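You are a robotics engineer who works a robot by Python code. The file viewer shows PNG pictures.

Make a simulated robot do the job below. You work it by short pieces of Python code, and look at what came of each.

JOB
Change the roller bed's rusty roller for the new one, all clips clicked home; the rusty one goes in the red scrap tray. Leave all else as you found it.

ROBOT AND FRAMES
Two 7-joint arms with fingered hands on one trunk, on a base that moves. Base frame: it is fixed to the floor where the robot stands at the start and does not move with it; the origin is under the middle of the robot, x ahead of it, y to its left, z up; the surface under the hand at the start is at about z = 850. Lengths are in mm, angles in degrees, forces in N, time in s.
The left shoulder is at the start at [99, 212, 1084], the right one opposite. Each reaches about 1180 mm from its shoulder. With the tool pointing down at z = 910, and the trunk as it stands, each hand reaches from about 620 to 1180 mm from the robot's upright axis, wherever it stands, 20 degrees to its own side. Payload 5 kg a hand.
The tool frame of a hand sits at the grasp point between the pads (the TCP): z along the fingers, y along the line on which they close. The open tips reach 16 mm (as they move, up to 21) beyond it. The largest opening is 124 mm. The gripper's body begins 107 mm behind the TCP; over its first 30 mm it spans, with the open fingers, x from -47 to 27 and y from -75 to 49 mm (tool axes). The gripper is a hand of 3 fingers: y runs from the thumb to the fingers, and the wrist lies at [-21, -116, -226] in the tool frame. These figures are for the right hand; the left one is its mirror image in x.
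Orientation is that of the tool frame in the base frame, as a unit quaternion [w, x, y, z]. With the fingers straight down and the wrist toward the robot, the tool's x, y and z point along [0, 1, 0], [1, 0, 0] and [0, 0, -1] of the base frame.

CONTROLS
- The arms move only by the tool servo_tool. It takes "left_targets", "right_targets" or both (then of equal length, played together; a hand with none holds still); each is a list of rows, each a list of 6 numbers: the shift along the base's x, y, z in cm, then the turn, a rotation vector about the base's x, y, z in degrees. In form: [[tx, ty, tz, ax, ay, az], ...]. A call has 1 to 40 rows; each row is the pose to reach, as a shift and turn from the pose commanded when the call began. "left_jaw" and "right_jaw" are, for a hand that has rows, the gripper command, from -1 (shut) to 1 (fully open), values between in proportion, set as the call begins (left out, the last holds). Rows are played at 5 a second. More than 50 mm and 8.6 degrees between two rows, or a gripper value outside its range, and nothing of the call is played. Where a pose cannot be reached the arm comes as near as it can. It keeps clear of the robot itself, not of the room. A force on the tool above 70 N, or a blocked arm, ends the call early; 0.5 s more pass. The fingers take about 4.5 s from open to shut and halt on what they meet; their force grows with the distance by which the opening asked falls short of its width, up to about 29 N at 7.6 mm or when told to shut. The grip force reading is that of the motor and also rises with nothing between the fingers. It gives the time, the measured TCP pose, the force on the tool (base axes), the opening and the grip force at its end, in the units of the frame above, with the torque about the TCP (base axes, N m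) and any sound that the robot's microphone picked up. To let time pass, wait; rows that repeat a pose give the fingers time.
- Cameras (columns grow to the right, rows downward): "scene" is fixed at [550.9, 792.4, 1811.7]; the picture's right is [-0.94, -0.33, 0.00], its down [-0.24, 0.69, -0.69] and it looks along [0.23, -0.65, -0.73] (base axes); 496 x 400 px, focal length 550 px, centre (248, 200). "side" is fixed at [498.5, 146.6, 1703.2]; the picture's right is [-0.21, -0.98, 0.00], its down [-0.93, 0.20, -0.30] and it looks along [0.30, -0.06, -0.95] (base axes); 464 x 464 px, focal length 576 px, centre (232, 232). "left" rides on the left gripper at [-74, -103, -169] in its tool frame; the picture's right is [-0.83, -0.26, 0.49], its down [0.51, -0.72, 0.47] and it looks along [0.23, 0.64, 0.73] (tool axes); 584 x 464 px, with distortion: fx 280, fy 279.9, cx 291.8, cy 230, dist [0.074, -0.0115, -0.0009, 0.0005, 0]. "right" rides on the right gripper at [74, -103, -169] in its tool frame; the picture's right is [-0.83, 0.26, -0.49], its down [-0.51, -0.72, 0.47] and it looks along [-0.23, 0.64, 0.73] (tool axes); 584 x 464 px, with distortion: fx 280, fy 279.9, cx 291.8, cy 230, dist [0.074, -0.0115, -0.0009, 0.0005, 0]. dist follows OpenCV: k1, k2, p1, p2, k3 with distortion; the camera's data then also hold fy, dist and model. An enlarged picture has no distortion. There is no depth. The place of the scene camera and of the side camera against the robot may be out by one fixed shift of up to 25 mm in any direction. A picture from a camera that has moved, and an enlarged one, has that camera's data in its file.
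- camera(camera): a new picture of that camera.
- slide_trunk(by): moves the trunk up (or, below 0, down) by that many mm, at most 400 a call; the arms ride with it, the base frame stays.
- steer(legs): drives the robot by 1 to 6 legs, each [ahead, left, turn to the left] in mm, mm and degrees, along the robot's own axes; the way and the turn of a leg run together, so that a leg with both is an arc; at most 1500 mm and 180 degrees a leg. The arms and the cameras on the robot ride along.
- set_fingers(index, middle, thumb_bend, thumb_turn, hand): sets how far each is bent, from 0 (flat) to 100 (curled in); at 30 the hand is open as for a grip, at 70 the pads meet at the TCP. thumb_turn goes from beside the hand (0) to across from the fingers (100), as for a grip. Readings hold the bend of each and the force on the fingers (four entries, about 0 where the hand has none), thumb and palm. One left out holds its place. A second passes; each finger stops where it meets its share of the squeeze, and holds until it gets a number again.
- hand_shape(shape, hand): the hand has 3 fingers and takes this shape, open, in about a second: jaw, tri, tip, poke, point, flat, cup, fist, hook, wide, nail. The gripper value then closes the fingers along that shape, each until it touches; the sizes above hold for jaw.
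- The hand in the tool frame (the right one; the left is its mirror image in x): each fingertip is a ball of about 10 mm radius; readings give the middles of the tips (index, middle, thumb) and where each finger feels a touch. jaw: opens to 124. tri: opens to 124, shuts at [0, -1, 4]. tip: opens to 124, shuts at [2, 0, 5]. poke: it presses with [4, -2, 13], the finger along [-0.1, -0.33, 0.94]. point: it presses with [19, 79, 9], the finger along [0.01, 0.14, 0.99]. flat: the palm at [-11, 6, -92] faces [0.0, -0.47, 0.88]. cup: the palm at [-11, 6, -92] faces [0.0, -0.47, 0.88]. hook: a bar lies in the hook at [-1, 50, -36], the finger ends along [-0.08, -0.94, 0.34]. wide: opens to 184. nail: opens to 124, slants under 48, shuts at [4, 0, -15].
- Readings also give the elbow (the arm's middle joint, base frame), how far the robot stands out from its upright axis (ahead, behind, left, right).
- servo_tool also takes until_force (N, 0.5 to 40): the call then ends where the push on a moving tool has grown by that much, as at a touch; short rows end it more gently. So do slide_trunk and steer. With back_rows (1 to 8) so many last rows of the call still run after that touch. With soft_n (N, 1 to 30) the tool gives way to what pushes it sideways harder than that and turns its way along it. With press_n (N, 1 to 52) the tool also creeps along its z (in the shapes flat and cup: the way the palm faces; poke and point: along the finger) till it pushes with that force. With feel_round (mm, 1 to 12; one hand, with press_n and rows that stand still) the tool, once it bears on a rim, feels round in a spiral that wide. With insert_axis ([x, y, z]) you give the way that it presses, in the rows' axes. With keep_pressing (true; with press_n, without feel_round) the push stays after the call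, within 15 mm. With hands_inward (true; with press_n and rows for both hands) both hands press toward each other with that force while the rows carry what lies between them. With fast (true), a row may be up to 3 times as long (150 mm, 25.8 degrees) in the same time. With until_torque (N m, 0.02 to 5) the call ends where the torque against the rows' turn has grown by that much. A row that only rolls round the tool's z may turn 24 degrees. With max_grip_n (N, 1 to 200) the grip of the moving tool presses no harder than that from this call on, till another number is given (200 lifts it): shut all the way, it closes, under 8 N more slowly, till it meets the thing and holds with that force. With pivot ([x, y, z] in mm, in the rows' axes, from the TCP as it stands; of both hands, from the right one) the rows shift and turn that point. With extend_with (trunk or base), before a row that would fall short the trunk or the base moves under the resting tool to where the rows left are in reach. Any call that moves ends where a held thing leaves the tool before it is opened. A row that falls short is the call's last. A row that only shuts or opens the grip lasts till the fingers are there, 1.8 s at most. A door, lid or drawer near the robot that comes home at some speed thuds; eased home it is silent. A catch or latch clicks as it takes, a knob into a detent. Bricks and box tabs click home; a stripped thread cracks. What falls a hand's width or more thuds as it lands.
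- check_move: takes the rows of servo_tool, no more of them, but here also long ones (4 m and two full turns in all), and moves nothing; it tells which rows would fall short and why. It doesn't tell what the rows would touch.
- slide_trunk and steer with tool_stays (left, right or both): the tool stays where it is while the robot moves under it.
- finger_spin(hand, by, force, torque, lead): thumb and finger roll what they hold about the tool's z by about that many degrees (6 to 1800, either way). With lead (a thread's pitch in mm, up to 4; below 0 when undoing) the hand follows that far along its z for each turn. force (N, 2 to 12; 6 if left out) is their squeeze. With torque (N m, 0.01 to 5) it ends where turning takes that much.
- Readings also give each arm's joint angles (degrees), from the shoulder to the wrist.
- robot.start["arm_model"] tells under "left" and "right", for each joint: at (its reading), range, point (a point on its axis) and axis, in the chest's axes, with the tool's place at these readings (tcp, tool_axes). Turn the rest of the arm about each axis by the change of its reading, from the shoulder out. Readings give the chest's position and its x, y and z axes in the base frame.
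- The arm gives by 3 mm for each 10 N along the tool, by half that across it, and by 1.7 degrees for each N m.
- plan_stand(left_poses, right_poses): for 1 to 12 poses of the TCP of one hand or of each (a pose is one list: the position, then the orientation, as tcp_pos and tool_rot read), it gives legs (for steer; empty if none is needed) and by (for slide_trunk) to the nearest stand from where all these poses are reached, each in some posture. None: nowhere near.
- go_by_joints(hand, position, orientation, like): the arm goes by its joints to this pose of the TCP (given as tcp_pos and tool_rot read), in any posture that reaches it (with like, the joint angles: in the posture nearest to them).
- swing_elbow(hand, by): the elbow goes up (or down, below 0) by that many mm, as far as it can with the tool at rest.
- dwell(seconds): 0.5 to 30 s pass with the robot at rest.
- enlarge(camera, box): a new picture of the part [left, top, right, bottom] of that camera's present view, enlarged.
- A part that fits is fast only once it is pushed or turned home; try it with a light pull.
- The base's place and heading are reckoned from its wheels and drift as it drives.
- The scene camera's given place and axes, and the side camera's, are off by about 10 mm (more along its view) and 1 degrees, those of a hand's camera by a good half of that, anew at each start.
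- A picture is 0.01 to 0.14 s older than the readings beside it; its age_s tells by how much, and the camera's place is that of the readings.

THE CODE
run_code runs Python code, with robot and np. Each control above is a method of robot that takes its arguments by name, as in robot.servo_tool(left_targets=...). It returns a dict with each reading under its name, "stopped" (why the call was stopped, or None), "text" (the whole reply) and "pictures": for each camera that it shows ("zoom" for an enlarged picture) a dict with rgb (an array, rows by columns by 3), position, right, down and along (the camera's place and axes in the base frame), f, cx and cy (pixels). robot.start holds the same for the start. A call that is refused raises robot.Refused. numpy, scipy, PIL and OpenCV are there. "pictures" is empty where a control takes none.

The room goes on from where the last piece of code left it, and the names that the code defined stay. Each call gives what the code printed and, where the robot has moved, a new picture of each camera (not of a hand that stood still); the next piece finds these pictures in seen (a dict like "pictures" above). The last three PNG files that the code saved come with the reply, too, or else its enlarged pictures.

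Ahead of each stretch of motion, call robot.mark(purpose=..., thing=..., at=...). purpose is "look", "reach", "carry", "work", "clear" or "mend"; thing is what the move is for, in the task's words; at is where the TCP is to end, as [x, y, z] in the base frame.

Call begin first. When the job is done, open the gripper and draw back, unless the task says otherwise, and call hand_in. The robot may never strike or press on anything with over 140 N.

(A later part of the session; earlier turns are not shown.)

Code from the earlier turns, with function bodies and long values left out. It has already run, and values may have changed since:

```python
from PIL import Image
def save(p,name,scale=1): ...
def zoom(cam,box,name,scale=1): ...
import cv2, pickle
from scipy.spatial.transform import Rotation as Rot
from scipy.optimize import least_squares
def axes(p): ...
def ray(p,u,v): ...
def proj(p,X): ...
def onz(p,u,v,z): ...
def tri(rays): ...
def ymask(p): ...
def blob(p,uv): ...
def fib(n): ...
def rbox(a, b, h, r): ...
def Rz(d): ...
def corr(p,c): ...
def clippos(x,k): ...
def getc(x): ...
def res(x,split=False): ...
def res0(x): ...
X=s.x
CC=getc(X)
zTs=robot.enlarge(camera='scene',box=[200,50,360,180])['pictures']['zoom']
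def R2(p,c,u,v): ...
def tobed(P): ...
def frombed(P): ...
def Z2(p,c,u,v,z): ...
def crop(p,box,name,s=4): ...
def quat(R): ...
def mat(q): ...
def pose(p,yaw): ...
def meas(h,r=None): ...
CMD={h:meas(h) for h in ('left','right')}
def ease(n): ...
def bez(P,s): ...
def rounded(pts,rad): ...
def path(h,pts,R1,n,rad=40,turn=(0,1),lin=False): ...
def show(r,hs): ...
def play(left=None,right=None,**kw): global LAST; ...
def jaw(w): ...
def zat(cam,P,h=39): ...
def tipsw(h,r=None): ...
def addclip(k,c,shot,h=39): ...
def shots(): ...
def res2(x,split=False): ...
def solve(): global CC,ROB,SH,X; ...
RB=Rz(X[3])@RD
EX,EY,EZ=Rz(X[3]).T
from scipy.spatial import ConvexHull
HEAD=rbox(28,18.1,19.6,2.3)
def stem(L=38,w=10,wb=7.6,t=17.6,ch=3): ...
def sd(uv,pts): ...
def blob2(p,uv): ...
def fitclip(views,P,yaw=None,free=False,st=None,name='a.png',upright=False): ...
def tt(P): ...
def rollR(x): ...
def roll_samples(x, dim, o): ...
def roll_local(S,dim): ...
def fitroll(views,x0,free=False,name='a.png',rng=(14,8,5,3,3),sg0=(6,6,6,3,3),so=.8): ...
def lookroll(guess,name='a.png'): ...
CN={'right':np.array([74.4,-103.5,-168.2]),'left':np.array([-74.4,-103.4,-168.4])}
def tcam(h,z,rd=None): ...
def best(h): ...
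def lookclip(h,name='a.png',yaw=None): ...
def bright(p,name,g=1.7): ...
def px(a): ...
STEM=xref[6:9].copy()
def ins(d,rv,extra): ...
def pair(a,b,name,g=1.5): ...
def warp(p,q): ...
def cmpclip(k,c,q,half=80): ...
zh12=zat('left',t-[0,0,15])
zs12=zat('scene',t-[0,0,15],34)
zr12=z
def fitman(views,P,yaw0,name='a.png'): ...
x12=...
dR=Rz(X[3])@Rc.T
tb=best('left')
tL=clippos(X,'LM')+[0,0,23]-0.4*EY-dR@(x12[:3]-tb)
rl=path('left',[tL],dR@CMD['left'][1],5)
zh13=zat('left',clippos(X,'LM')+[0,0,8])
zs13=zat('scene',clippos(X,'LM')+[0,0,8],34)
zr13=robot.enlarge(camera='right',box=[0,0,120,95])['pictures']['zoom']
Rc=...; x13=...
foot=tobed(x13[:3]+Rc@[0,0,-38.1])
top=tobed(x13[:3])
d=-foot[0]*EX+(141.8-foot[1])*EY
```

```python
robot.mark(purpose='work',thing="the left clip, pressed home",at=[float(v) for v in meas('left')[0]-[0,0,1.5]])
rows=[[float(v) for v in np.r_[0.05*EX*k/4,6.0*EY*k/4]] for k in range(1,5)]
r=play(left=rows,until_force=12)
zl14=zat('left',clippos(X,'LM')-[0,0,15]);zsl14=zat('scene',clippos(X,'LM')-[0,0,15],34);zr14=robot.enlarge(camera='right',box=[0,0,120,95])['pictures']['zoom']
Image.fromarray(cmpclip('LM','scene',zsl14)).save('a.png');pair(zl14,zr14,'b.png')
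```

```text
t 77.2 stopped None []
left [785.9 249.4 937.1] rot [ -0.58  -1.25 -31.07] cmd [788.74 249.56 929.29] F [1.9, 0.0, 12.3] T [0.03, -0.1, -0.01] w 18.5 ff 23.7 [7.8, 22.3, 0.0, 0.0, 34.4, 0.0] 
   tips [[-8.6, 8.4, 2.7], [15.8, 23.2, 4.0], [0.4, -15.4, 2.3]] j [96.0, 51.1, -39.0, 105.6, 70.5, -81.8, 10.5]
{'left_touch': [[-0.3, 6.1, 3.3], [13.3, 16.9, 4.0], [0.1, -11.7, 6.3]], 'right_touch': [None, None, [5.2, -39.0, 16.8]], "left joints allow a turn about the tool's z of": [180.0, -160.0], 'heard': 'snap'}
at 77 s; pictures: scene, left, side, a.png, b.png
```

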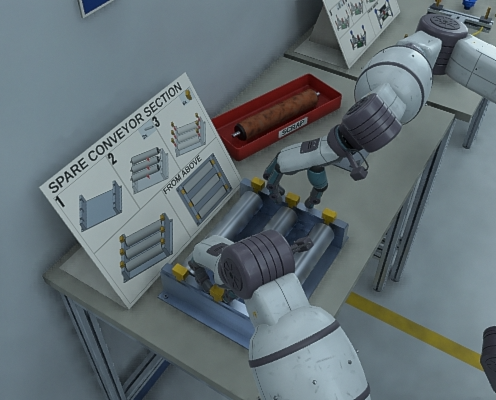

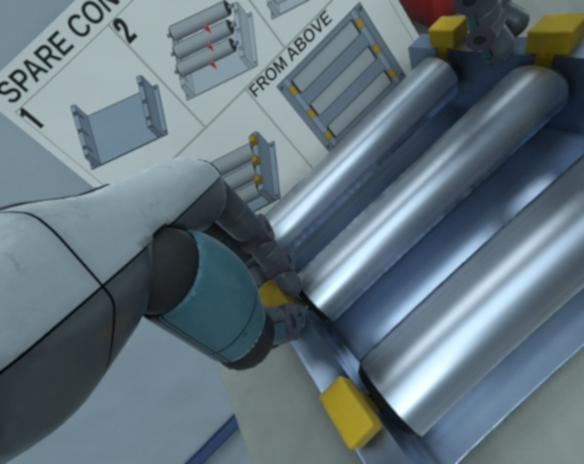

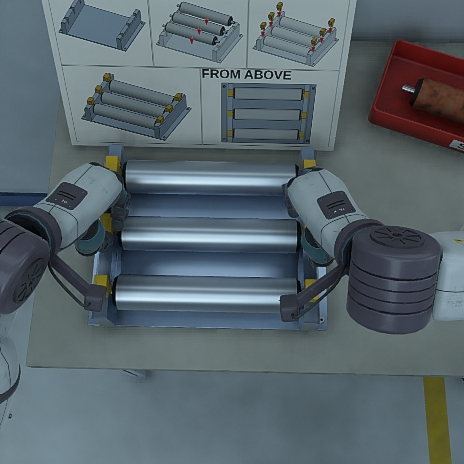

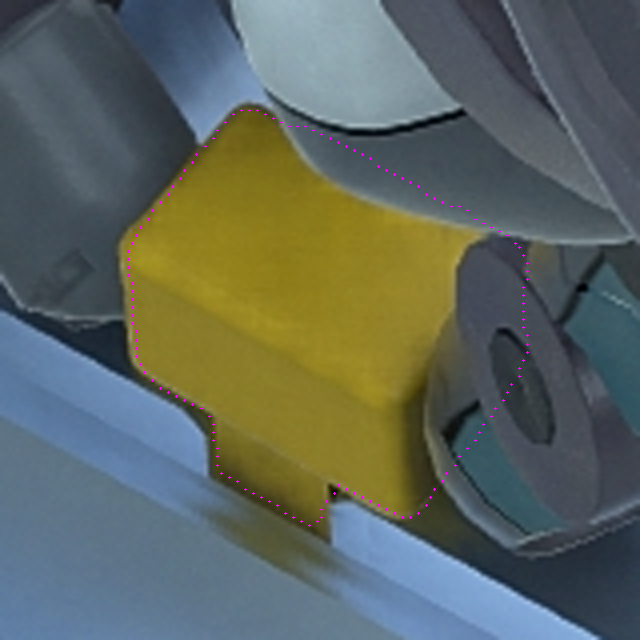

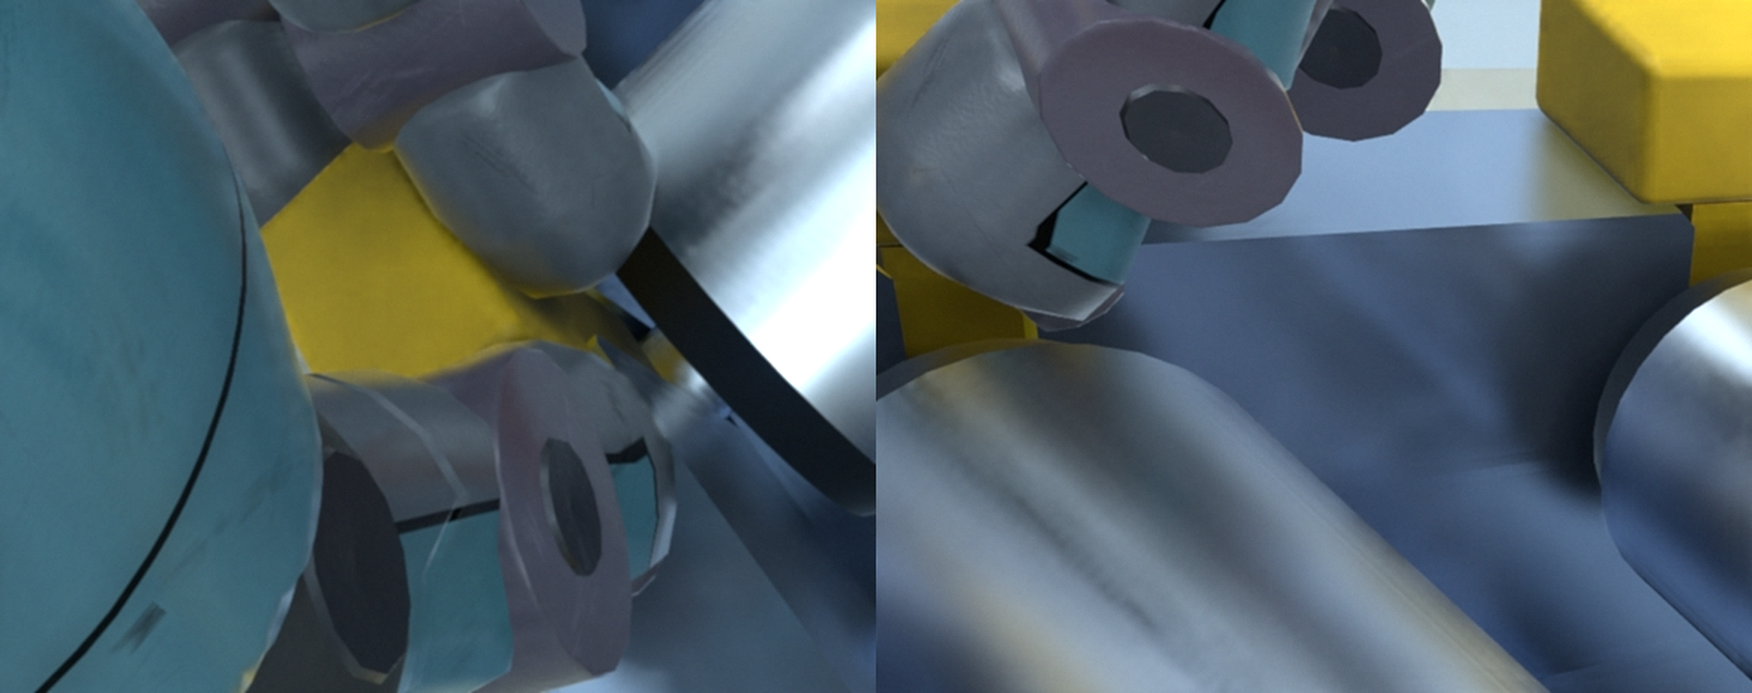

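```python
robot.mark(purpose='work',thing="the left clip, light pull check",at=[float(v) for v in meas('left')[0]+[0,0,1]])
rows=[[float(v) for v in np.r_[(-0.8*EX*k+[0,0,z])/10,-1.2*EY*k]] for z,k in ((3.5,.5),(6.5,1),(8.3,1))]
r=play(left=rows)
```

```text
t 78.2 stopped None []
left [786.2 249.  937.6] rot [ -0.76  -1.81 -31.17] cmd [787.96 249.75 937.59] F [0.0, -1.3, -0.2] T [-0.03, -0.01, -0.1] w 18.1 ff 17.8 [4.8, 18.2, 0.0, 0.1, 23.2, 0.1] 
   tips [[-8.6, 8.4, 2.7], [15.7, 21.8, 3.9], [-0.3, -16.9, 1.6]] j [96.5, 51.7, -39.6, 105.8, 71.2, -80.9, 10.8]
{'left_touch': [[-0.7, 6.4, 3.4], [14.9, 16.2, 4.2], [1.2, -12.3, 5.7]], 'right_touch': [None, None, [4.8, -39.1, 16.7]], "left joints allow a turn about the tool's z of": [180.0, -160.0]}
at 78 s; pictures: scene, side
```

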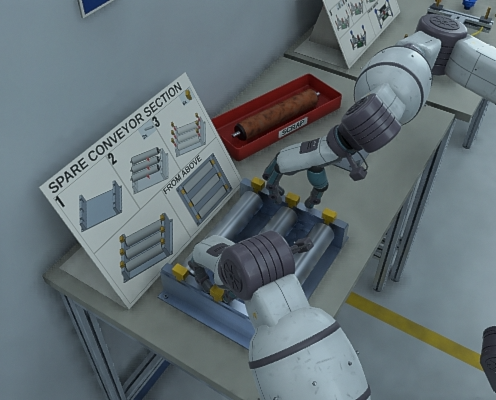

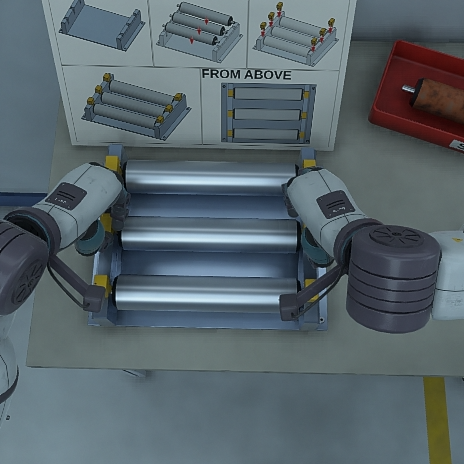

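```python
r=play(left=[[0,0,.13,0,0,0]])
zsl14=zat('scene',clippos(X,'LM')-[0,0,15],34)
Image.fromarray(cmpclip('LM','scene',zsl14)).save('a.png')
```

```text
t 78.7 stopped None []
left [788.3 249.  938. ] rot [ -0.7   -1.71 -31.07] cmd [787.96 249.75 938.89] F [2.9, -1.9, -3.3] T [0.0, -0.05, 0.02] w 17.9 ff 23.6 [4.9, 19.8, 0.0, 0.0, 18.2, 0.0] 
   tips [[-8.6, 8.4, 2.7], [15.7, 21.8, 3.9], [-0.3, -16.9, 1.6]] j [96.5, 51.7, -39.6, 105.8, 71.2, -81.0, 10.8]
{'left_touch': [[-1.0, 6.0, 2.7], [13.9, 16.2, 4.1], [1.1, -9.9, 3.8]], 'right_touch': [None, None, [5.7, -39.5, 15.8]], "left joints allow a turn about the tool's z of": [180.0, -160.0]}
at 79 s; pictures: scene, side, a.png
```

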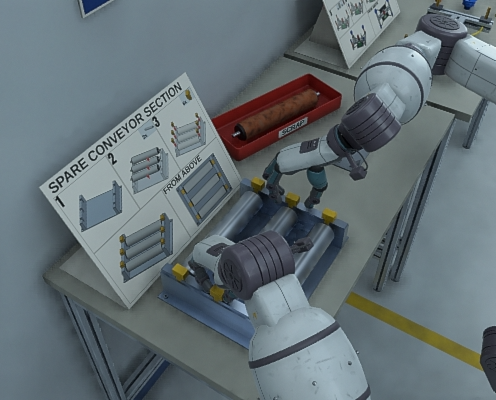

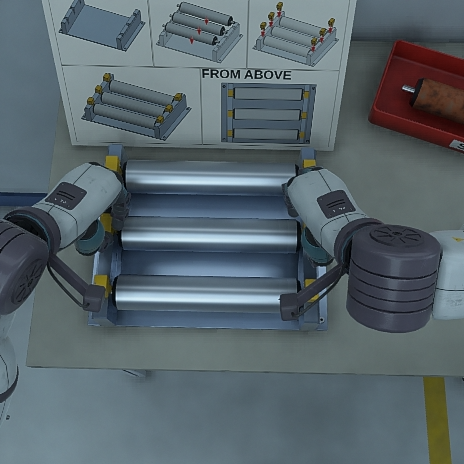

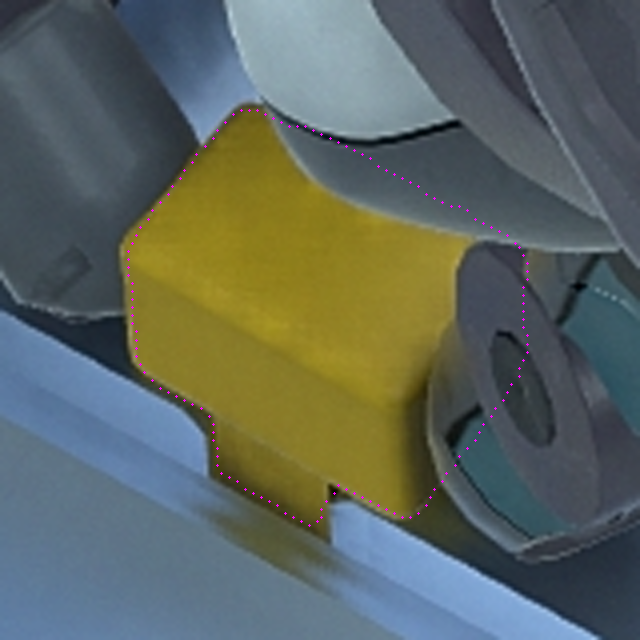

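```python
robot.mark(purpose='clear',thing="the left clip",at=[float(v) for v in CMD['left'][0]])
r=play(left=[[0]*6],left_jaw=jaw(39))
if 'heard' not in r and r['left_gripper_width']>33:
    eL=frombed([-70,215,150]);eR=frombed([-40,-225,150])
    rl=path('left',[CMD['left'][0]+[0,0,85],eL],RB,10,rad=45,turn=(.25,1));rr=path('right',[CMD['right'][0]+[0,0,85],eR],RB,10,rad=45,turn=(.25,1))
    c=robot.check_move(left_targets=rl,right_targets=rr);print(c['text'])
    if c['text'].startswith('every row'):
        robot.mark(purpose='clear',thing="the roller bed",at=[float(v) for v in eR])
        r=play(left=rl,right=rr,left_jaw=jaw(90),right_jaw=jaw(90))
```

```text
t 80.8 stopped None []
left [787.6 248.6 940.3] rot [ -0.75  -1.55 -31.07] cmd [787.96 249.75 938.89] F [1.0, -0.2, 2.9] T [0.07, 0.07, 0.02] w 41.9 ff 0.1 [0.1, 0.0, 0.0, 0.0, 3.0, 0.1] 
   tips [[-8.3, 28.7, 4.1], [14.2, 28.6, 5.0], [-0.1, -32.6, 4.4]] j [96.7, 51.6, -39.6, 105.6, 71.3, -81.2, 10.8]
{'left_mean force': [0.75, -0.18, 0.92], 'left_touch': [None, None, [-5.5, -36.8, 15.3]], 'right_mean force': [-0.36, -0.34, 2.39], 'right_touch': [None, None, [4.8, -38.0, 16.1]], "left joints allow a turn about the tool's z of": [180.0, -160.0]}
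every row is in reach
left fingertips at the last pose, as now bent (base frame): [[768.0, 325.0, 1086.0], [774.0, 349.0, 1085.0], [711.0, 348.0, 1086.0]]
right fingertips at the last pose, as now bent (base frame): [[700.0, -94.0, 1084.0], [696.0, -117.0, 1084.0], [635.0, -87.0, 1085.0]]
t 83.5 stopped None []
left [ 742.4  341.4 1089.5] rot [  0.02  -0.16 -13.65] cmd [ 742.73  340.62 1089.95] F [-0.7, 0.5, -0.7] T [0.01, 0.03, 0.01] w 89.1 ff 0.0 [0.0, 0.0, 0.0, 0.1, 0.0, 0.1] 
   tips [[-9.5, 54.8, 5.4], [16.2, 54.9, 5.3], [0.4, -56.1, 4.0]] j [109.0, 57.3, -36.1, 106.5, 73.1, -97.0, 23.9]
right [ 667.8  -94.8 1090.7] rot [  0.03   0.41 -13.07] cmd [ 668.52  -94.12 1089.95] F [-0.3, -0.5, 0.1] T [-0.01, 0.01, 0.03] w 90.2 ff 0.1 [0.0, 0.1, 0.0, 0.1, 0.1, 0.0] 
   tips [[7.9, 54.6, 4.7], [-15.8, 53.5, 5.1], [0.8, -56.9, 4.7]] j [144.7, 42.5, -79.8, 120.1, 76.1, -102.4, 86.3]
{"left joints allow a turn about the tool's z of": [150.0, -120.0], "right joints allow a turn about the tool's z of": [100.0, -240.0]}
at 83 s; pictures: scene, right, left, side
```

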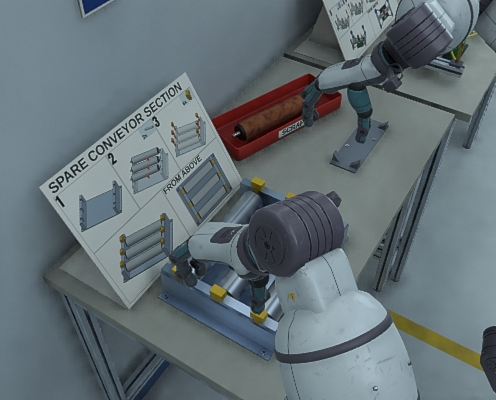

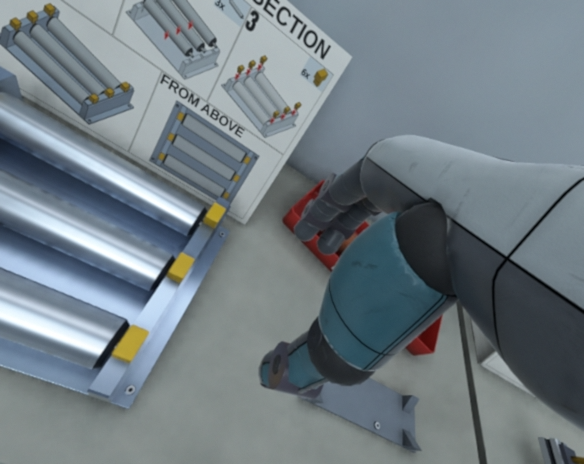

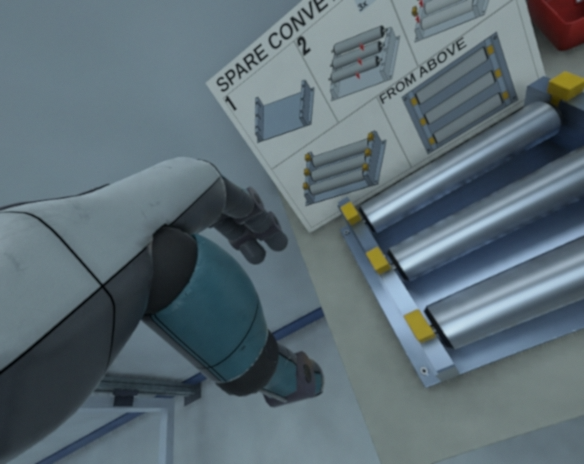

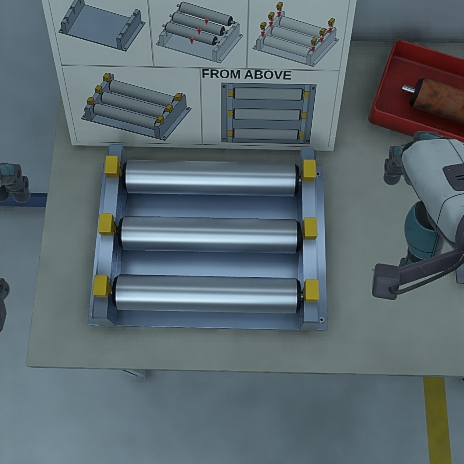

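```python
ims=[cv2.resize(cmpclip(k,'side',zat('side',clippos(X,k)),100),(420,420),interpolation=cv2.INTER_AREA) for k in ('LF','LM','LN','RF','RM','RN')]
ims.insert(3,cv2.resize(cmpclip('LM','scene',zat('scene',clippos(X,'LM'),34)),(420,420),interpolation=cv2.INTER_AREA));ims.append(cv2.resize(cmpclip('RM','scene',zat('scene',clippos(X,'RM'),34)),(420,420),interpolation=cv2.INTER_AREA))
Image.fromarray(np.vstack([np.hstack(ims[:4]),np.hstack(ims[4:])])).save('a.png')
pair(robot.enlarge(camera='left',box=[320,190,480,360])['pictures']['zoom'],robot.enlarge(camera='right',box=[90,190,250,370])['pictures']['zoom'],'b.png',1.1)
pair(robot.enlarge(camera='scene',box=[200,50,360,180])['pictures']['zoom'],zTs,'c.png',1.2)
```

```text
at 83 s; pictures: a.png, b.png, c.png
```

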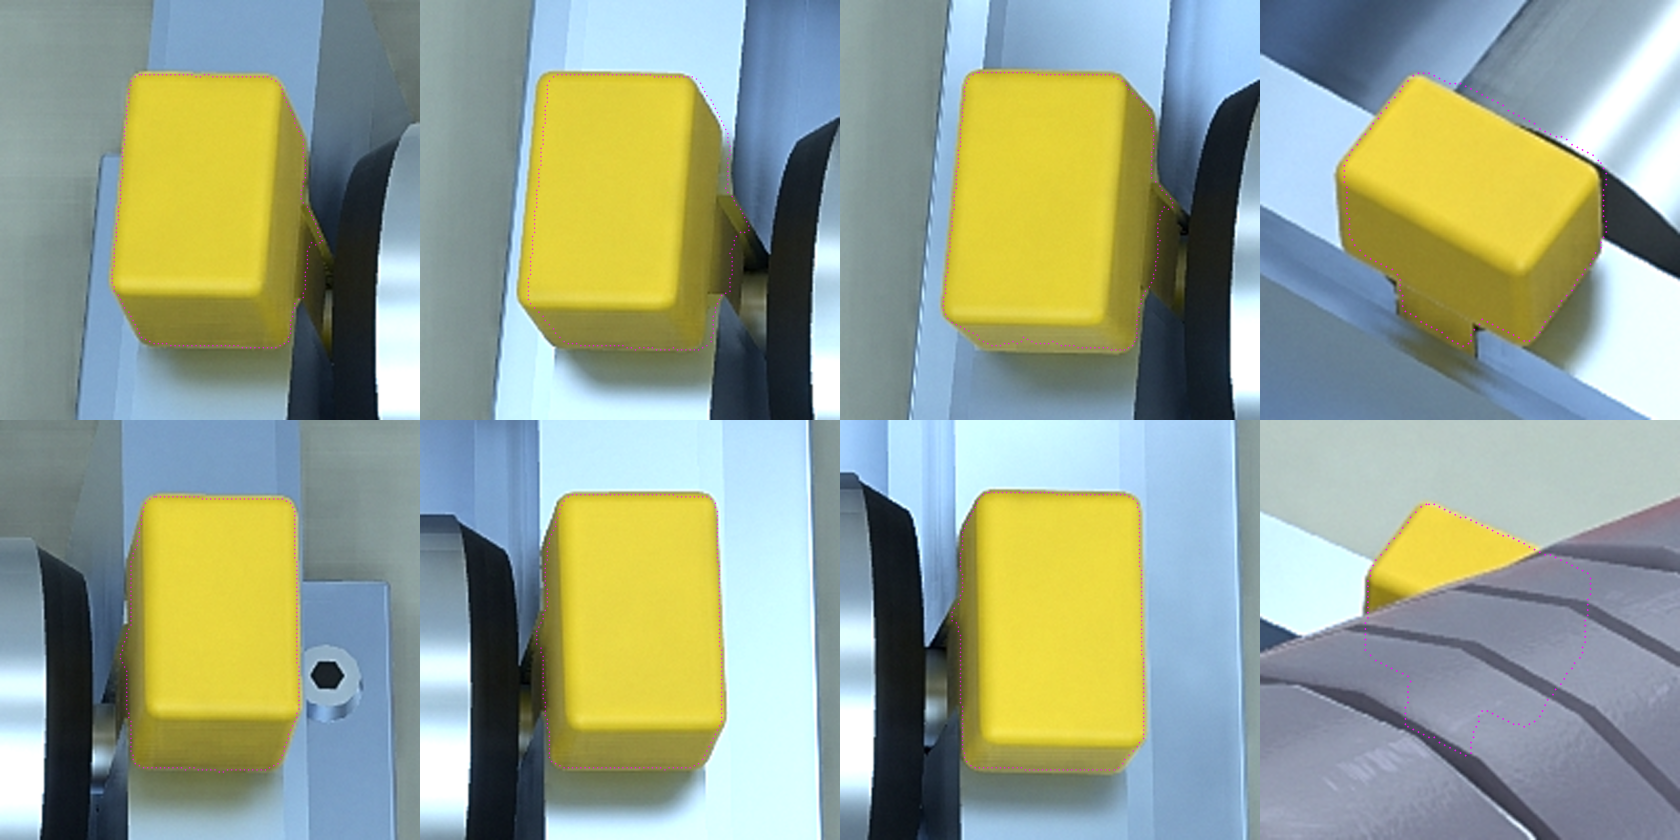

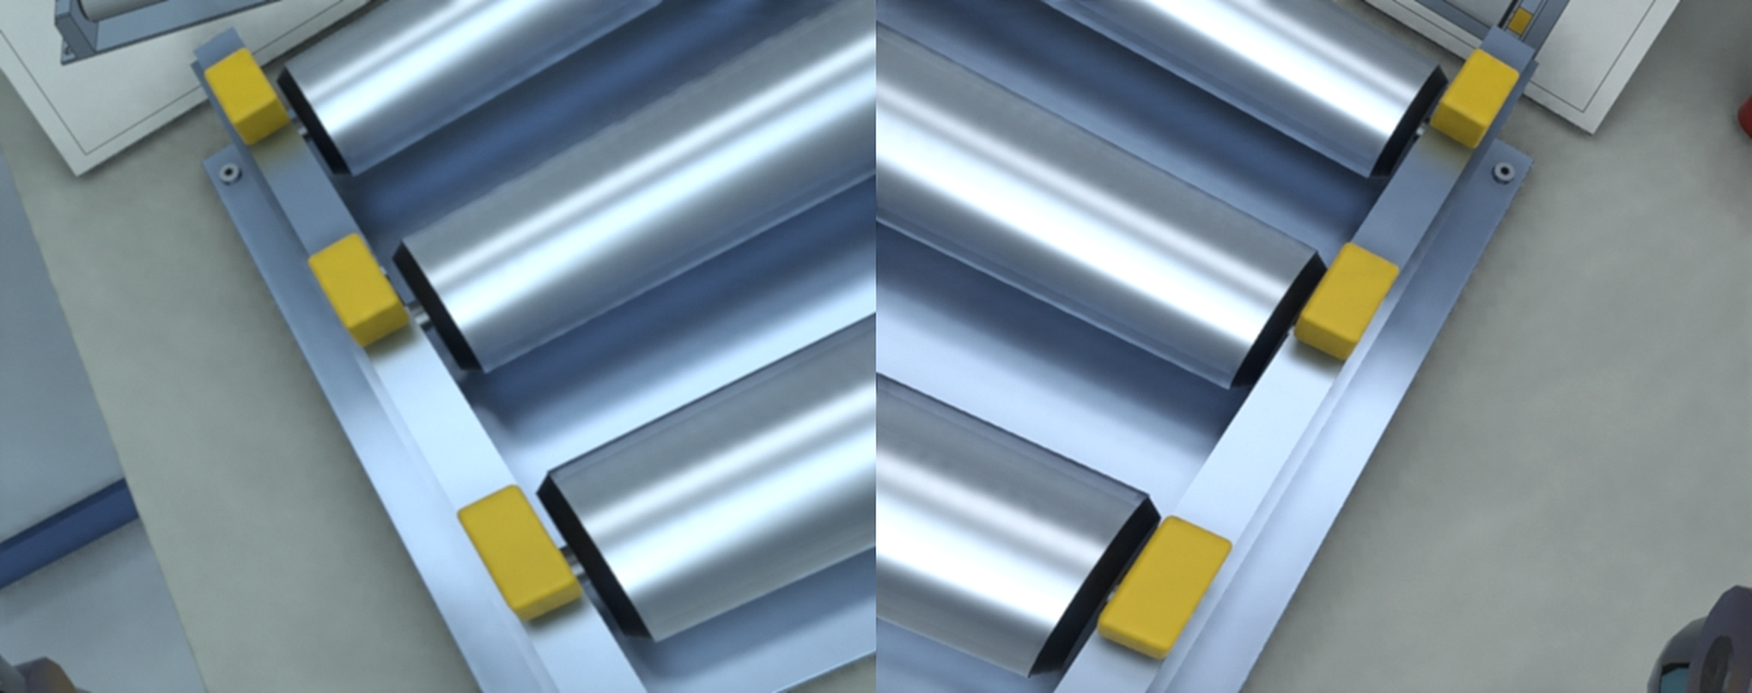

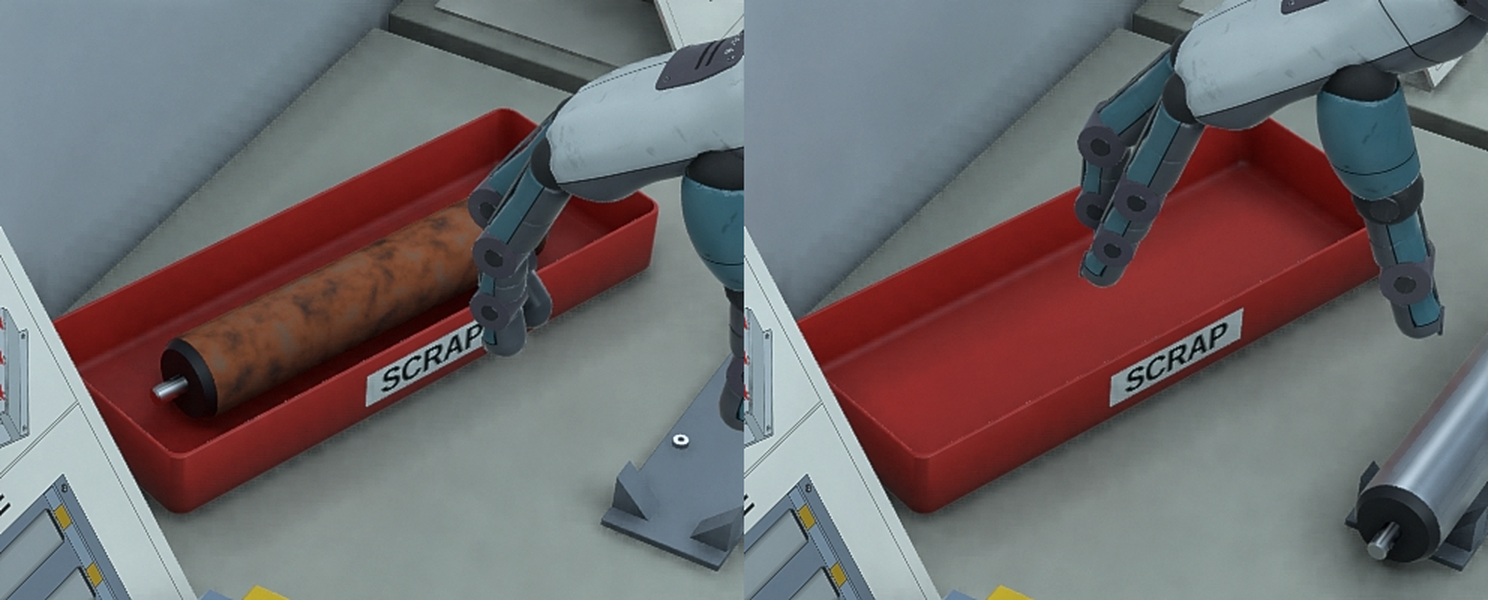

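Request:
hand_in()

```text
Handed in.
```

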